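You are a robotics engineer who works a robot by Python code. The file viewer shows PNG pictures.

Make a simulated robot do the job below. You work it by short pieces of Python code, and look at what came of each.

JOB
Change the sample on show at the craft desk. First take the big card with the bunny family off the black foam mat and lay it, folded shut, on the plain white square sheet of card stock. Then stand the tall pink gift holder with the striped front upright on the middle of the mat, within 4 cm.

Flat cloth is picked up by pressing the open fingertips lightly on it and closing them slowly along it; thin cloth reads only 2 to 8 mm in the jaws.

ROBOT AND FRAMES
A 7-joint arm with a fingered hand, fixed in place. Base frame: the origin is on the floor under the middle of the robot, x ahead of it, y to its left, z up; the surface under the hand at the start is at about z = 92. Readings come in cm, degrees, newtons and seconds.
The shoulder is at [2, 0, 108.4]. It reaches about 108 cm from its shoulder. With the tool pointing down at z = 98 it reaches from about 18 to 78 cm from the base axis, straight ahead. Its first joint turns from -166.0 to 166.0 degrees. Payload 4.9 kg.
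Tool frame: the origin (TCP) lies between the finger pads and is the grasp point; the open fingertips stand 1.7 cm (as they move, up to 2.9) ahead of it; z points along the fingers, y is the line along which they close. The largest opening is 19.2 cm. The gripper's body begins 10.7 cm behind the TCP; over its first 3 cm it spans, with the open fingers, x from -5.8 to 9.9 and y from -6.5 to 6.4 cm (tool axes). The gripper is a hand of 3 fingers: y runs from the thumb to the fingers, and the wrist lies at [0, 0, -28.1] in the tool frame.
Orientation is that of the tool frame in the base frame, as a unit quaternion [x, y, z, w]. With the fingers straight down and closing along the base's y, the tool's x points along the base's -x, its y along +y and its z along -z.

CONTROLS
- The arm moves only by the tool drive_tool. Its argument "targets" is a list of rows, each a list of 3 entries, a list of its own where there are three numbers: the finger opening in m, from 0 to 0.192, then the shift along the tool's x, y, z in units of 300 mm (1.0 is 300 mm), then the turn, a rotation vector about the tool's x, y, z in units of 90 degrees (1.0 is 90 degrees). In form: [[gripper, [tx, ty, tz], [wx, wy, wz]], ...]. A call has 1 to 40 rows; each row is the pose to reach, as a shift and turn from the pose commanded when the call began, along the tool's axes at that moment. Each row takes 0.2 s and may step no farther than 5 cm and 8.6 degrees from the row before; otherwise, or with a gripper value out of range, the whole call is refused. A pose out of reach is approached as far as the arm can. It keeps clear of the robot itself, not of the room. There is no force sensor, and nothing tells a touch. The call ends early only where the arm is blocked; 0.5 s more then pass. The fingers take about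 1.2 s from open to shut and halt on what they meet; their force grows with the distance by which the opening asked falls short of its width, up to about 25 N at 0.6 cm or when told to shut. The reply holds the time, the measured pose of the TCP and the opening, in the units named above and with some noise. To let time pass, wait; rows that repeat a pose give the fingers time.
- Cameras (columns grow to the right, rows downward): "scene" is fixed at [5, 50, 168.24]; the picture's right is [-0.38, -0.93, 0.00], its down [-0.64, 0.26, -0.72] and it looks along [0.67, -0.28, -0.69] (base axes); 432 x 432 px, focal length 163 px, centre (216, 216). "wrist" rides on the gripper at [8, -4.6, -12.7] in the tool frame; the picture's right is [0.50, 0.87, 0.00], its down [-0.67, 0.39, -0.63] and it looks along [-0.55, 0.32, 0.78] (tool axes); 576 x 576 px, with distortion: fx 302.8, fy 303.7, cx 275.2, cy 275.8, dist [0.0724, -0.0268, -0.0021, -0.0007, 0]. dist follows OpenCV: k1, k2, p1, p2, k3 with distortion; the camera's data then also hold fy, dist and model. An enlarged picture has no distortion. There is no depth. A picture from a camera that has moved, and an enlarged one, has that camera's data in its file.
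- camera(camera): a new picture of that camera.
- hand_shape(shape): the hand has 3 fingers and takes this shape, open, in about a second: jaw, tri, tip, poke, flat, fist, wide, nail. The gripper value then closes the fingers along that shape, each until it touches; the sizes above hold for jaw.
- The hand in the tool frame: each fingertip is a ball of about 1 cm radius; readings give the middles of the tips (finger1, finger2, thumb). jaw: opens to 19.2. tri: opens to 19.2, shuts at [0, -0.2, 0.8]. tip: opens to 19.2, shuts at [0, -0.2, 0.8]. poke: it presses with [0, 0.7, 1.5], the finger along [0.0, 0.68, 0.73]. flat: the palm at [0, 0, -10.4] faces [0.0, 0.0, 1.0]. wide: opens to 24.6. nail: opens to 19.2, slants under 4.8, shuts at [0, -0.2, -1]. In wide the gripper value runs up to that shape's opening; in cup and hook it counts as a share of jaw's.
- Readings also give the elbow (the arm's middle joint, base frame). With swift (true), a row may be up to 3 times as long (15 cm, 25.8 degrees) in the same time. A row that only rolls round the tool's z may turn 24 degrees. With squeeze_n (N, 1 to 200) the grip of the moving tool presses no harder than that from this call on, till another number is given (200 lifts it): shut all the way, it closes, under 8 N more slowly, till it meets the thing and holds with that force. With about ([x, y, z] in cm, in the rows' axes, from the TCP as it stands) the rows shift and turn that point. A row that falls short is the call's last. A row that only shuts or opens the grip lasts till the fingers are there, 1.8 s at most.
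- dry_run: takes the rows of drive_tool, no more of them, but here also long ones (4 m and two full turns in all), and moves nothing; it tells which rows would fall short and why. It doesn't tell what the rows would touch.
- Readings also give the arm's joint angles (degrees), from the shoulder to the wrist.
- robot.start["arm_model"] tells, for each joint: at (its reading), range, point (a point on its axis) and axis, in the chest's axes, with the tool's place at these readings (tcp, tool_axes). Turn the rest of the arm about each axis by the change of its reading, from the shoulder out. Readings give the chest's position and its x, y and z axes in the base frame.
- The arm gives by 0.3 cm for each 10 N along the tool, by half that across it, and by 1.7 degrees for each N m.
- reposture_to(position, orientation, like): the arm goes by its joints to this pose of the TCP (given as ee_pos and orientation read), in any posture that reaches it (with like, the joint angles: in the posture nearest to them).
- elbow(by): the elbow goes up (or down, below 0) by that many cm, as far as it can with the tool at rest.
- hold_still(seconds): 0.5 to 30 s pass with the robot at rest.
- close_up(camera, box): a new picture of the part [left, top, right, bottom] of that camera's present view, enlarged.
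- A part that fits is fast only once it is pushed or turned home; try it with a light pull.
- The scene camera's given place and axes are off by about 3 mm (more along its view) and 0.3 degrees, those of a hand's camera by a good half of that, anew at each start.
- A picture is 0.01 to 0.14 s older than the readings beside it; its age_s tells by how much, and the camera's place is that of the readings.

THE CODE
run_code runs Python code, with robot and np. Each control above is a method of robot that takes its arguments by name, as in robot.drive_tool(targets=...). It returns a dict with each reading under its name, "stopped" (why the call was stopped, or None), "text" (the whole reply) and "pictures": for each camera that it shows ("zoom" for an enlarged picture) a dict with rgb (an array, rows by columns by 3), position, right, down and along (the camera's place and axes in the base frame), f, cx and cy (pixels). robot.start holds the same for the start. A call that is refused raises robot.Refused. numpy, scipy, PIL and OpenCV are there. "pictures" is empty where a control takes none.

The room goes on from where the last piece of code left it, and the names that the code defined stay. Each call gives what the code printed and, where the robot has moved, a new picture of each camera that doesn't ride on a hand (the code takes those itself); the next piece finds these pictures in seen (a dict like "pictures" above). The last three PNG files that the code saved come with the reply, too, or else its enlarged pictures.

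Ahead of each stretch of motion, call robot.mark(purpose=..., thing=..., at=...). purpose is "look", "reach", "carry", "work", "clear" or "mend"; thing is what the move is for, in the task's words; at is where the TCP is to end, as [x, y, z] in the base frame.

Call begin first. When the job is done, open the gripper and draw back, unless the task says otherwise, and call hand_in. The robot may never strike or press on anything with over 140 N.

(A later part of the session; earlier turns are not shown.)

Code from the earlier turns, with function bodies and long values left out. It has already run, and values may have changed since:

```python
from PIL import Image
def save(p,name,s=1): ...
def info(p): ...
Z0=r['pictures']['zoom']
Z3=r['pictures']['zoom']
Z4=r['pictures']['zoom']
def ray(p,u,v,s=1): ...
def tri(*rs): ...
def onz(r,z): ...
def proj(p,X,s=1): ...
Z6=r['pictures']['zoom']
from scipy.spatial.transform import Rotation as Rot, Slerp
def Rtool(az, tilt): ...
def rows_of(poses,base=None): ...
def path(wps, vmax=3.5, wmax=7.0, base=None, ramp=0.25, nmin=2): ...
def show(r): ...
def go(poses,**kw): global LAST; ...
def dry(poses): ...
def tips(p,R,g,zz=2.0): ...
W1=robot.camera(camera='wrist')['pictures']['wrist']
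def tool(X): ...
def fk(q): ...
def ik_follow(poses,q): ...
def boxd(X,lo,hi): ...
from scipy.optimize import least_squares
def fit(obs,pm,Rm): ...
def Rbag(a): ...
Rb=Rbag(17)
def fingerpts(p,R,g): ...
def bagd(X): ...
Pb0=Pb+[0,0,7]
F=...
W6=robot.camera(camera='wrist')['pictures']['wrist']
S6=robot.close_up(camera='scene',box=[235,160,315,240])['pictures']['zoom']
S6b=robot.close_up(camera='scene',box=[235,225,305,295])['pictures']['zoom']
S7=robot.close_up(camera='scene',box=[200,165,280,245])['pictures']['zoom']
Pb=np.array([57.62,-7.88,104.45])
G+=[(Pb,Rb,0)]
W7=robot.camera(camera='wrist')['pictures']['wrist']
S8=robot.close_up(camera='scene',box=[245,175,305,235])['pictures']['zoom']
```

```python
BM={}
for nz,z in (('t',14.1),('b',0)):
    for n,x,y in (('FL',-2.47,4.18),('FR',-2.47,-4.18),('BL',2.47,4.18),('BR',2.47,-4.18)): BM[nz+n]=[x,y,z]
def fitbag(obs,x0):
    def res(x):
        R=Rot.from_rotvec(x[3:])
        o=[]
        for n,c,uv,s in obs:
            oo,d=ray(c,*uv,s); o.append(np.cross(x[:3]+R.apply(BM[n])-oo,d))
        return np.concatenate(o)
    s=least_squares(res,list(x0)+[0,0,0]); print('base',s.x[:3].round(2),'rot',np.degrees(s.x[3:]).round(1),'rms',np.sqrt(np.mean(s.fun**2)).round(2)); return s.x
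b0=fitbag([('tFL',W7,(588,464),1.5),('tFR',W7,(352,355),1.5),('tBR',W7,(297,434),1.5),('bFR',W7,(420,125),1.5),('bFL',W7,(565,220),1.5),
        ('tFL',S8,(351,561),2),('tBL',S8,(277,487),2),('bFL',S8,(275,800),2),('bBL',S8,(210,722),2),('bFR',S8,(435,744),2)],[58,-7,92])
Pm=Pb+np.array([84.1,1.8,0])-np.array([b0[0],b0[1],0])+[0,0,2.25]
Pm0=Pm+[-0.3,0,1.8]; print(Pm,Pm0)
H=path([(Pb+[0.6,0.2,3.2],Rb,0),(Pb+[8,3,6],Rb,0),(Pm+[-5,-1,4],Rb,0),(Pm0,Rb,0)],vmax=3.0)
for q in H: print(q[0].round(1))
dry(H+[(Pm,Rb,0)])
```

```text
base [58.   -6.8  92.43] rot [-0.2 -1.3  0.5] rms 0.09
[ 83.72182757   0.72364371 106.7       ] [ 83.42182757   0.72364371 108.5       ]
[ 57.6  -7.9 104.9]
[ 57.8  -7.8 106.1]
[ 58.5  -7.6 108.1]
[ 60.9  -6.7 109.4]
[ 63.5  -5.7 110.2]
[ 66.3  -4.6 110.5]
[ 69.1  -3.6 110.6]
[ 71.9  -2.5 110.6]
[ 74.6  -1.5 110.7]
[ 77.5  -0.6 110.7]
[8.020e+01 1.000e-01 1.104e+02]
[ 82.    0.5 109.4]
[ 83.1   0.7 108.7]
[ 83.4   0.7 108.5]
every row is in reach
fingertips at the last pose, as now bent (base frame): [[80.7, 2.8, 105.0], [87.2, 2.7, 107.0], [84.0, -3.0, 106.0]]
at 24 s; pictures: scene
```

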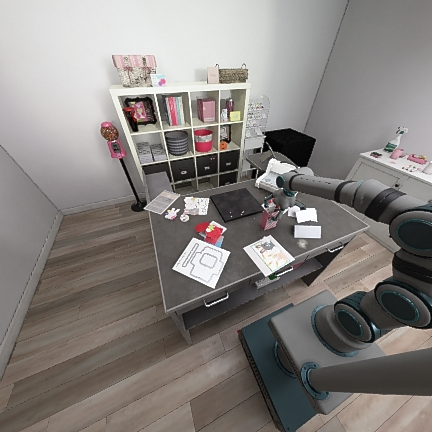

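```python
robot.mark(purpose='carry',thing='tall pink gift holder',at=[float(x) for x in Pm0])
go(H)
W8=robot.camera(camera='wrist')['pictures']['wrist']; save(W8,'w8.png',1.5)
S9=robot.close_up(camera='scene',box=[205,160,275,230])['pictures']['zoom']; save(S9,'s9.png',2)
```

```text
{'stopped': None, 'time_s': 27.6, 'ee_pos': [83.24, 0.74, 108.6], 'orientation': [0.0, 0.989, -0.002, 0.147], 'gripper_width': 5.93, 'fingertips': [[3.3, 2.06, 0.71], [-3.43, 1.88, 0.64], [-0.03, -3.66, 0.67]], 'joint angles': [-6.0, 54.6, -2.1, 31.4, -2.0, 79.4, -84.0], 'elbow': [33.26, 2.92, 126.55]}
err cm [-0.18  0.02  0.1 ] deg [ 0.23  0.09 -0.03]
at 28 s; pictures: scene, w8.png, s9.png
```

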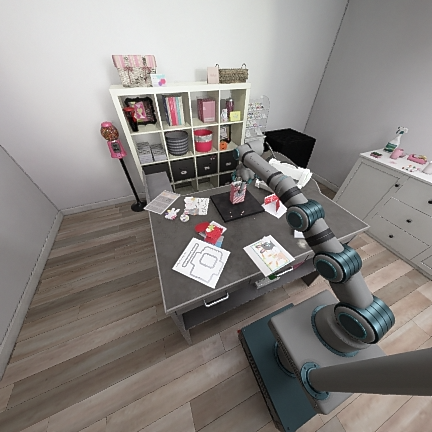

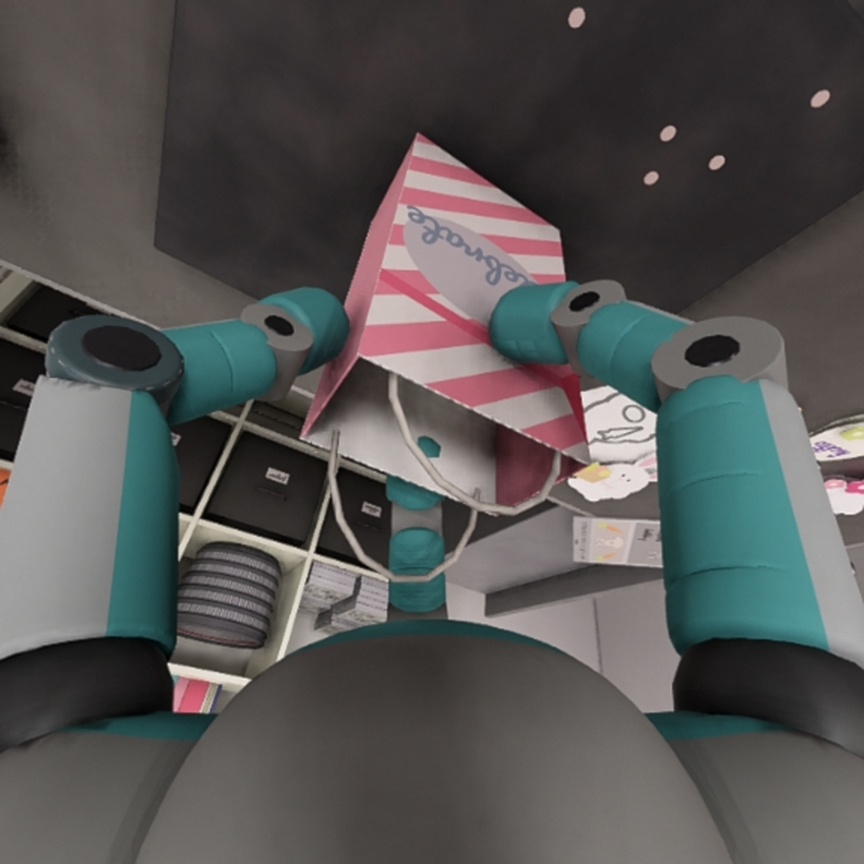

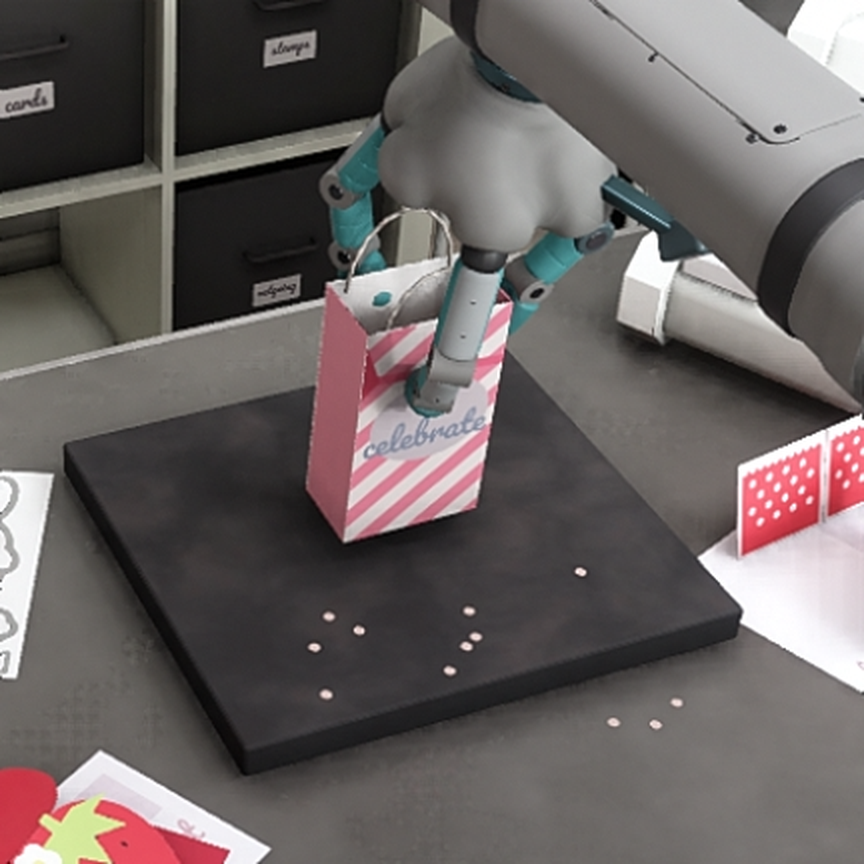

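```python
b1=fitbag([('tFL',W8,(590,464),1.5),('tFR',W8,(359,356),1.5),('tBR',W8,(300,437),1.5),('bFR',W8,(418,132),1.5),('bFL',W8,(559,230),1.5),
        ('tFL',S9,(367,335),2),('tBL',S9,(327,283),2),('bFL',S9,(344,543),2),('bBL',S9,(305,488),2),('bFR',S9,(477,507),2)],[84,2,96])
for a,b in [((581,572),(577,18)),((329,616),(651,178)),((314,647),(716,162)),((359,630),(668,133)),((326,694),(820,98))]:
    print('sequin',tri(ray(S9,*a,2),ray(W8,*b,1.5)))
print('mat FR',tri(ray(S6,114,299,2),ray(W8,154,246,1.5)))
for z in (94.5,): 
    c=[onz(ray(S6,114,299,2),z),onz(ray(Z6,268,598,2),z),onz(ray(Z6,110,335,2),z),onz(ray(S9,742,611,2),z)]; print(c,np.mean(c,0))
```

```text
base [84.02  1.86 96.67] rot [-0.5 -3.  -0.7] rms 0.09
sequin (array([73.16, -1.3 , 99.99]), [2.28, 2.28])
sequin (array([78.17,  8.55, 94.71]), [0.12, 0.12])
sequin (array([76.28, 10.37, 94.61]), [0.11, 0.11])
sequin (array([76.53,  7.54, 94.68]), [0.13, 0.13])
sequin (array([72.73, 11.41, 94.59]), [0.12, 0.12])
mat FR (array([ 96.61, -12.76,  95.75]), [0.02, 0.02])
[array([ 98.16, -13.83,  94.5 ]), array([70.85, 16.9 , 94.5 ]), array([98.54, 16.33, 94.5 ]), array([ 69.91, -12.94,  94.5 ])] [84.365  1.615 94.5  ]
at 28 s; pictures: none, as the robot has not moved
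```

```python
Rb2=Rbag(15.0); Pm=np.array([83.6,0.62,106.42])
I=path([(Pm,Rb2,0)],vmax=0.7)
dry(I)
robot.mark(purpose='carry',thing='tall pink gift holder',at=[float(x) for x in Pm])
go(I)
W9=robot.camera(camera='wrist')['pictures']['wrist']; save(W9,'w9.png',1.5)
S10=robot.close_up(camera='scene',box=[205,160,275,230])['pictures']['zoom']; save(S10,'s10.png',2)
```

```text
every row is in reach
fingertips at the last pose, as now bent (base frame): [[80.6, 2.7, 104.9], [87.1, 2.6, 106.6], [83.8, -3.0, 105.7]]
{'stopped': None, 'time_s': 28.9, 'ee_pos': [83.59, 0.57, 106.55], 'orientation': [0.0, 0.991, -0.001, 0.134], 'gripper_width': 5.97, 'fingertips': [[3.3, 2.06, 0.71], [-3.43, 1.88, 0.64], [-0.03, -3.66, 0.67]], 'joint angles': [-5.9, 58.3, -3.1, 28.6, -1.7, 81.0, -84.1], 'elbow': [34.48, 3.1, 125.11]}
err cm [-0.01 -0.05  0.13] deg [ 0.11 -0.4  -0.01]
at 29 s; pictures: scene, w9.png, s10.png
```

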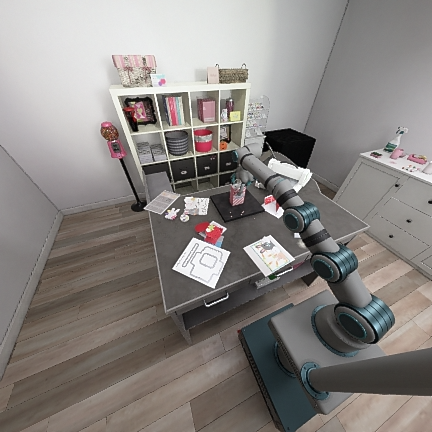

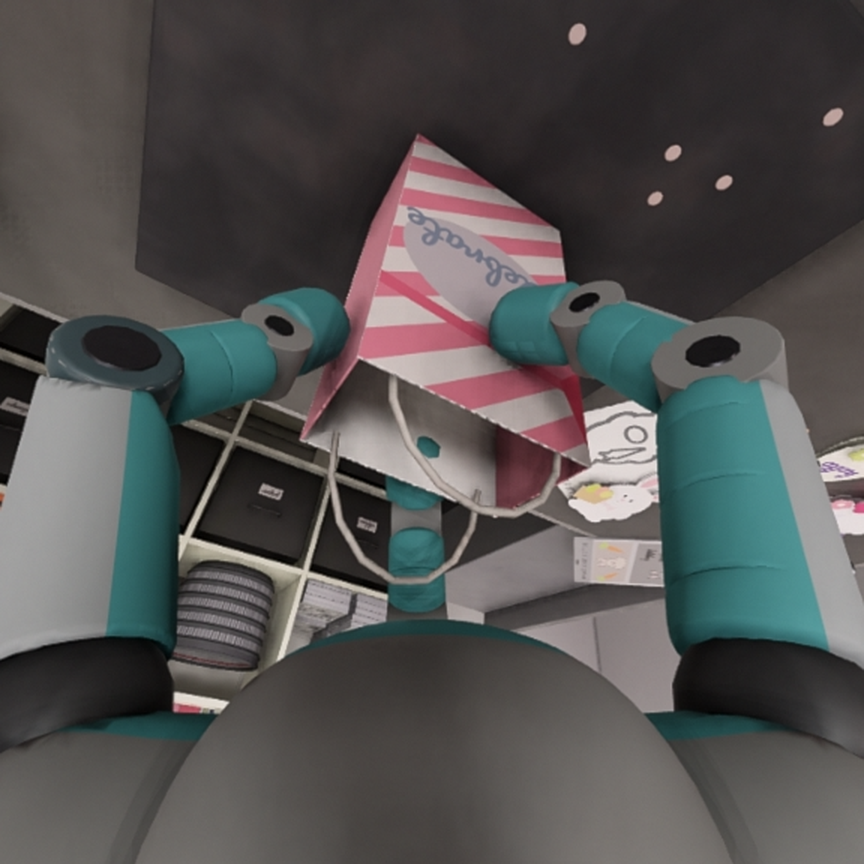

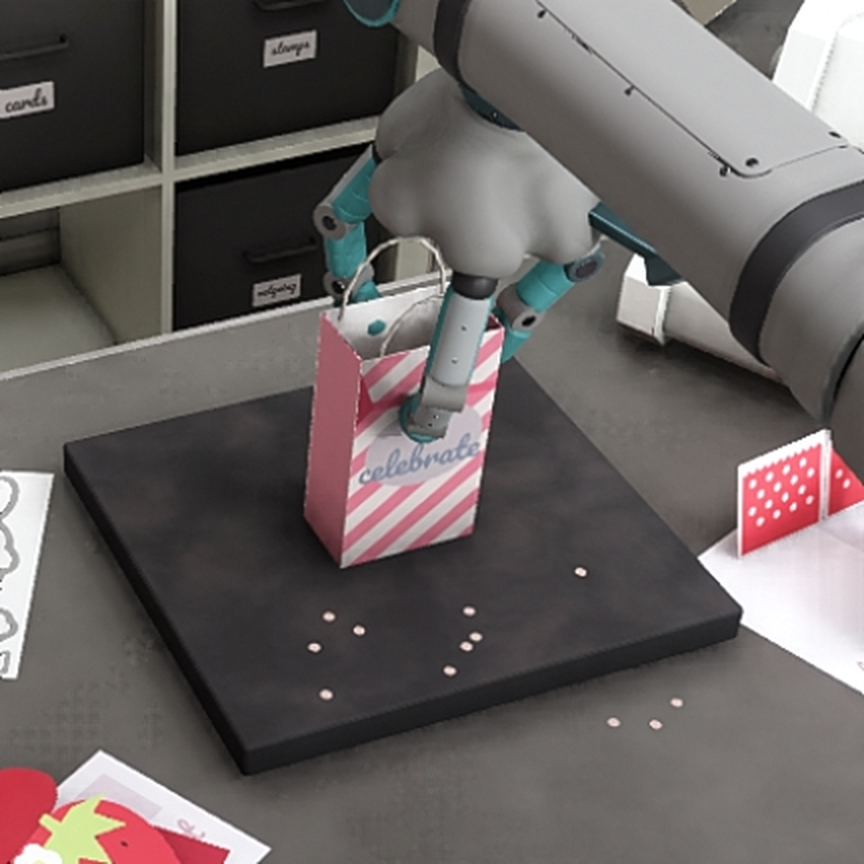

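```python
b2=fitbag([('tFL',W9,(591,465),1.5),('tFR',W9,(359,357),1.5),('tBR',W9,(300,439),1.5),('bFR',W9,(419,133),1.5),('bFL',W9,(560,231),1.5),
        ('tFL',S10,(360,362),2),('tBL',S10,(320,311),2),('bFL',S10,(341,568),2),('bBL',S10,(304,515),2),('bFR',S10,(474,533),2)],[84,2,95])
for a,b in [((329,616),(655,198)),((314,647),(724,182)),((359,630),(673,152)),((326,694),(833,116))]:
    print('sequin',tri(ray(S10,*a,2),ray(W9,*b,1.5)))
def bagd2(X): return np.minimum(boxd(X,[81.5,-2.4,94],[86.5,6.1,108.8]),boxd(X,[81.0,-1.5,108],[86.4,5.2,113.3]))
J=[(Pm,Rb2,7.5),(Pm,Rb2,10.5)]
J+=path([(Pm+[-0.4,0,2.5],Rbag(18),13.5),(Pm+[-1.3,0,7],Rbag(22),14),(Pm+[-4,0,11.5],Rbag(22),14),(Pm+[-12,0,15],Rbag(17),14)],base={'p':Pm,'R':Rb2,'g':11.5},vmax=3.2)
for q in J: print(q[0].round(1),round(q[2],1),(bagd2(fingerpts(*q)).min()-1.3).round(1))
dry(J)
```

```text
base [83.84  1.94 94.81] rot [-0.5 -1.7 -1.5] rms 0.11
sequin (array([78.05,  8.57, 94.77]), [0.07, 0.07])
sequin (array([76.15, 10.41, 94.69]), [0.07, 0.07])
sequin (array([76.41,  7.57, 94.75]), [0.08, 0.08])
sequin (array([72.64, 11.43, 94.65]), [0.09, 0.09])
[ 83.6   0.6 106.4] 7.5 -0.0
[ 83.6   0.6 106.4] 10.5 1.2
[ 83.5   0.6 107.1] 12.2 1.8
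[ 83.2   0.6 109.2] 13.6 2.1
[ 82.6   0.6 112.3] 14.0 1.7
[ 81.6   0.6 115.2] 14.0 2.9
[ 79.7   0.6 117.8] 14.0 5.0
[ 77.2   0.6 119.6] 14.0 6.8
[ 74.3   0.6 120.9] 14.0 7.8
[ 72.3   0.6 121.3] 14.0 8.2
[ 71.6   0.6 121.4] 14.0 8.4
every row is in reach
fingertips at the last pose, as now bent (base frame): [[68.7, 2.7, 119.8], [75.1, 2.6, 121.7], [71.8, -3.0, 120.7]]
at 29 s; pictures: scene
```

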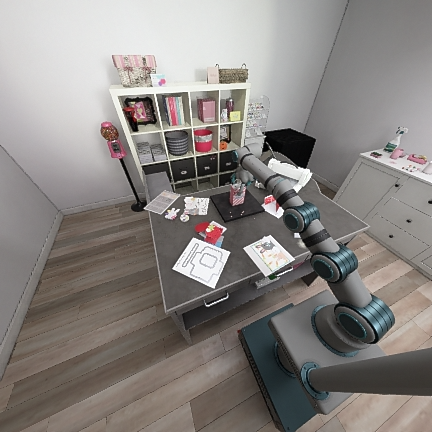

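```python
robot.mark(purpose='clear',thing='tall pink gift holder',at=[float(x) for x in J[-1][0]])
go(J)
W10=robot.camera(camera='wrist')['pictures']['wrist']; save(W10,'w10.png',1.5)
S11=robot.close_up(camera='scene',box=[205,160,275,230])['pictures']['zoom']; save(S11,'s11.png',2)
S12=robot.close_up(camera='scene',box=[160,140,340,320])['pictures']['zoom']; save(S12,'s12.png',2)
```

```text
{'stopped': None, 'time_s': 32.7, 'ee_pos': [71.68, 0.76, 121.39], 'orientation': [0.0, 0.989, -0.002, 0.148], 'gripper_width': 13.74, 'fingertips': [[6.9, 4.02, 0.77], [-6.79, 3.94, 0.87], [0.05, -7.91, 0.85]], 'joint angles': [-7.2, 25.3, 2.8, 54.7, -2.3, 80.3, -82.7], 'elbow': [21.43, 2.47, 138.84]}
err cm [ 0.08  0.14 -0.03] deg [ 0.23 -0.02 -0.03]
at 33 s; pictures: scene, w10.png, s11.png, s12.png
```

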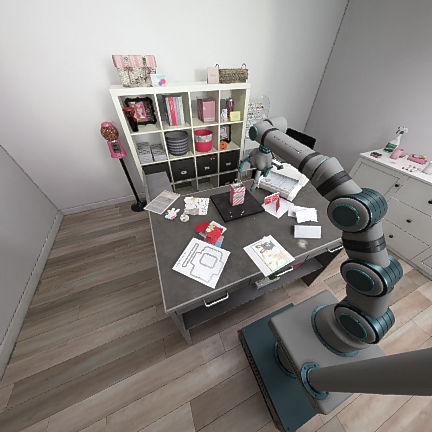

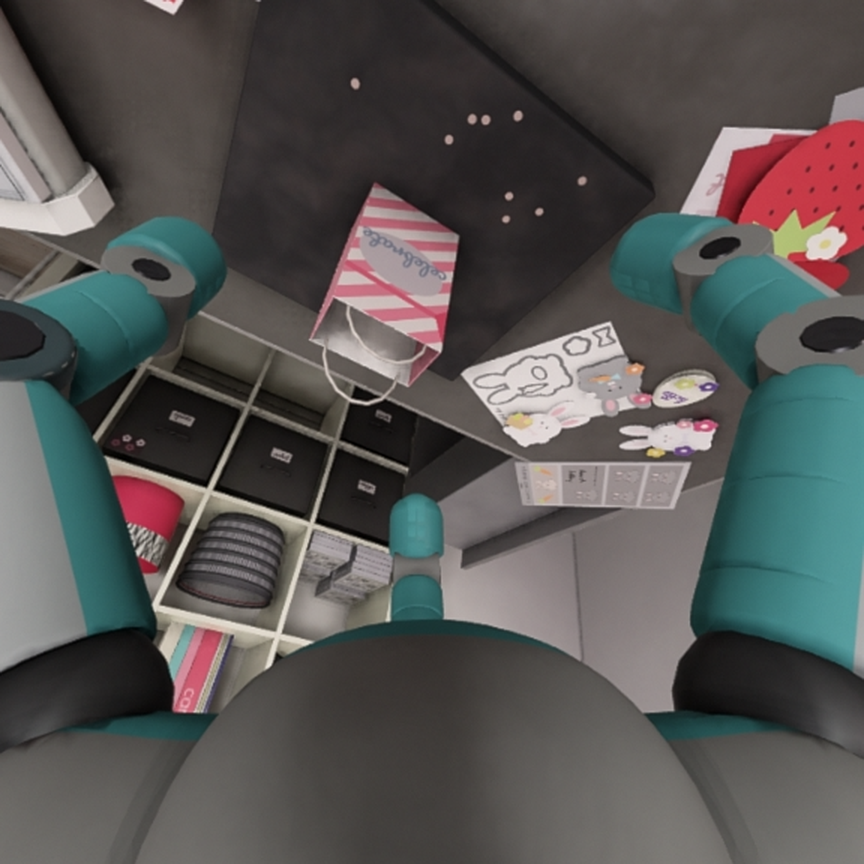

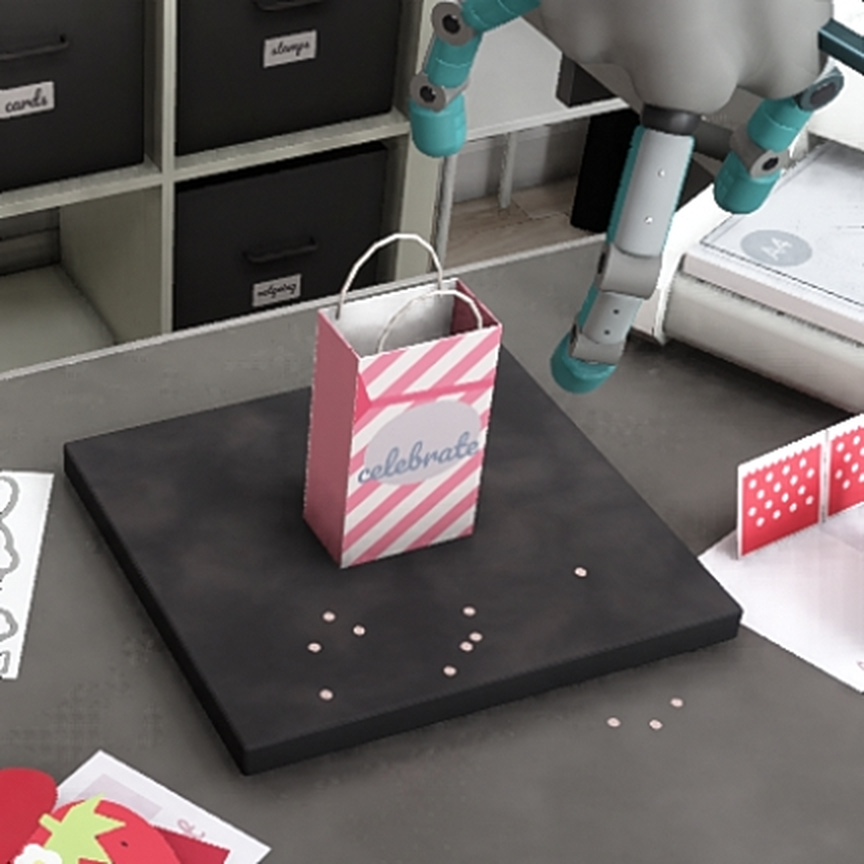

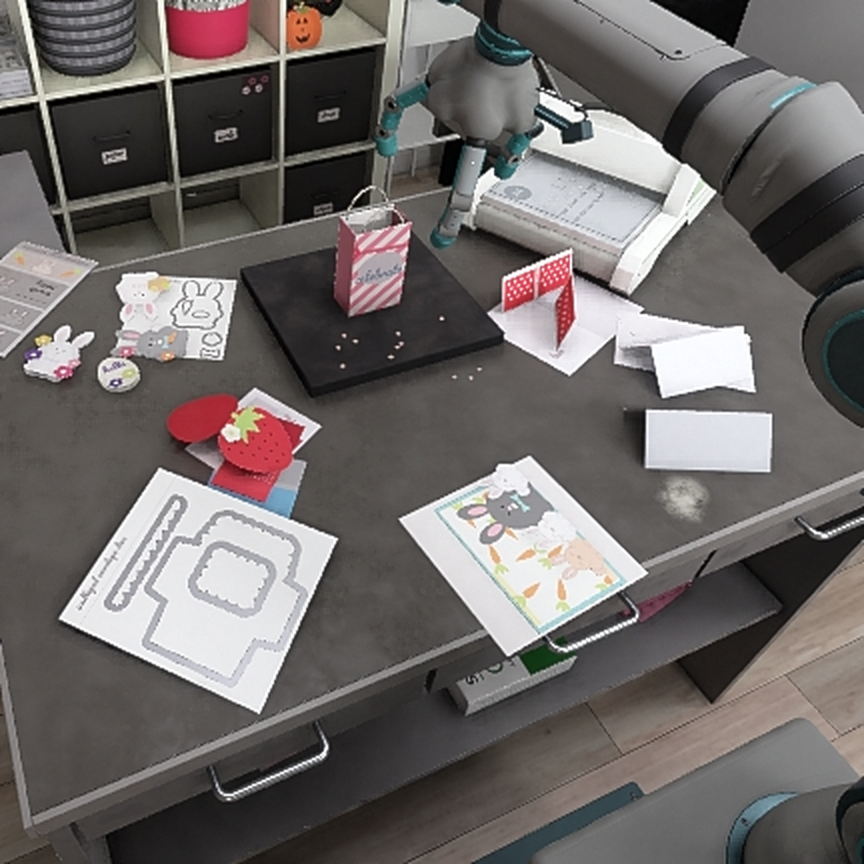

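```python
b3=fitbag([('tFL',W10,(442,351),1.5),('tFR',W10,(332,300),1.5),('tBR',W10,(309,340),1.5),('tBL',W10,(409,387),1.5),('bFR',W10,(375,182),1.5),('bFL',W10,(459,236),1.5),
        ('tFL',S11,(359,358),2),('tFR',S11,(503,324),2),('tBL',S11,(318,309),2),('bFL',S11,(341,568),2),('bBL',S11,(304,516),2),('bFR',S11,(473,533),2)],[84,2,95])
print('off middle',np.linalg.norm(b3[:2]-[84.3,1.7]).round(2))
print('card corners',[onz(ray(S6b,*uv,2),92.35) for uv in [(190,262),(462,581),(688,443)]])
a=np.asarray(Z0['rgb']).astype(float); b=np.asarray(S12['rgb']).astype(float)
Image.fromarray(np.hstack([a,b,np.clip(np.abs(a-b)*2,0,255)]).astype(np.uint8)).save('diff.png')
Zk=robot.close_up(camera='scene',box=[244,232,296,284])['pictures']['zoom']; save(Zk,'zk.png',2)
```

```text
base [83.68  2.04 95.03] rot [-0.3 -0.2 -0.3] rms 0.08
off middle 0.71
card corners [array([48.53, 11.15, 92.35]), array([30.9 ,  9.15, 92.35]), array([32.43, -3.52, 92.35])]
at 33 s; pictures: diff.png, zk.png
```

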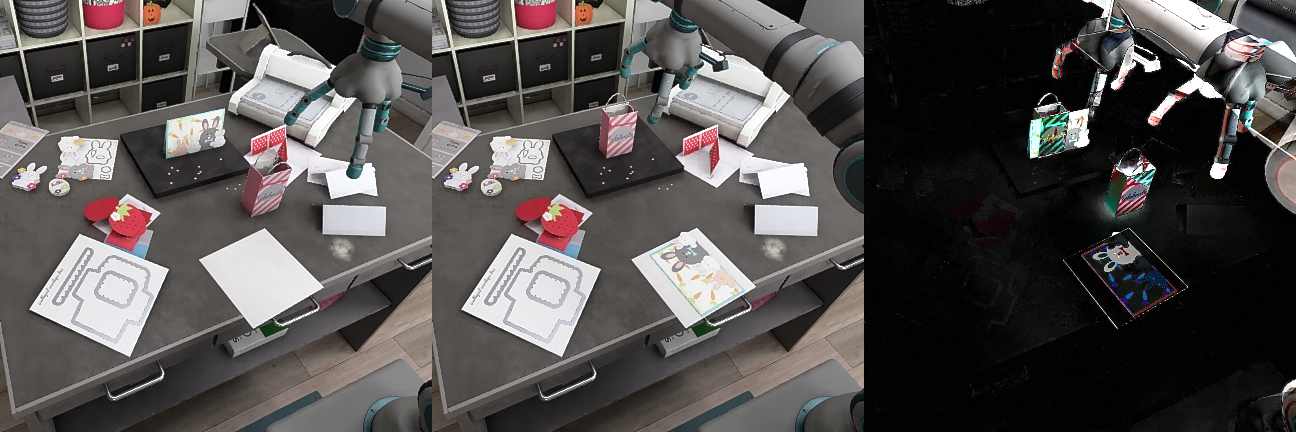

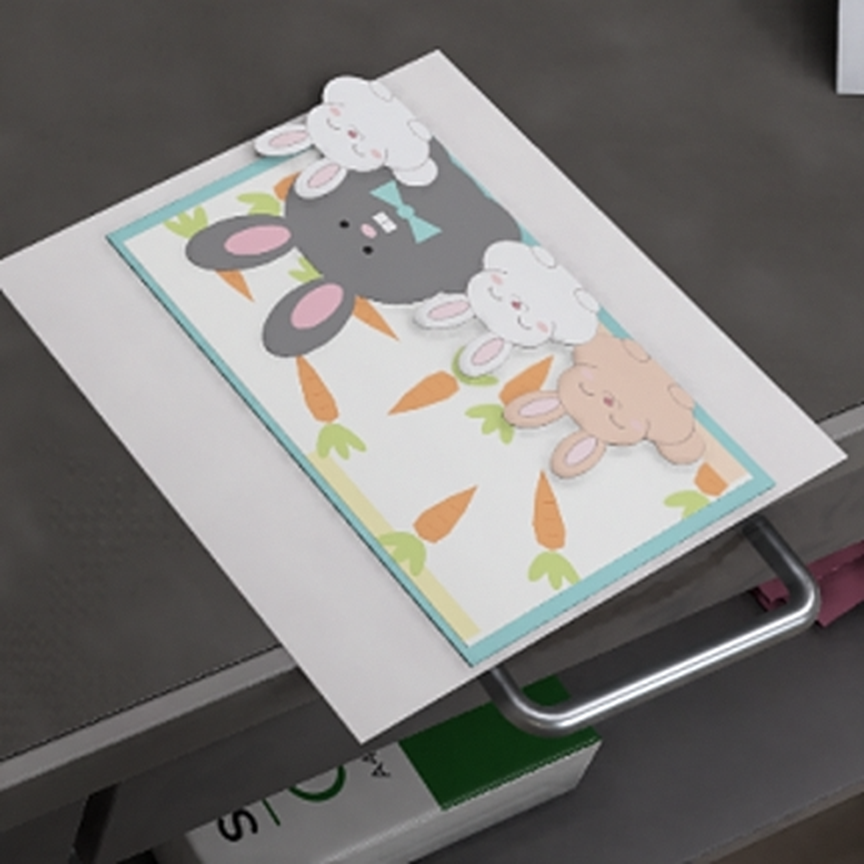

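Request:
hand_in()

```text
Handed in.
```

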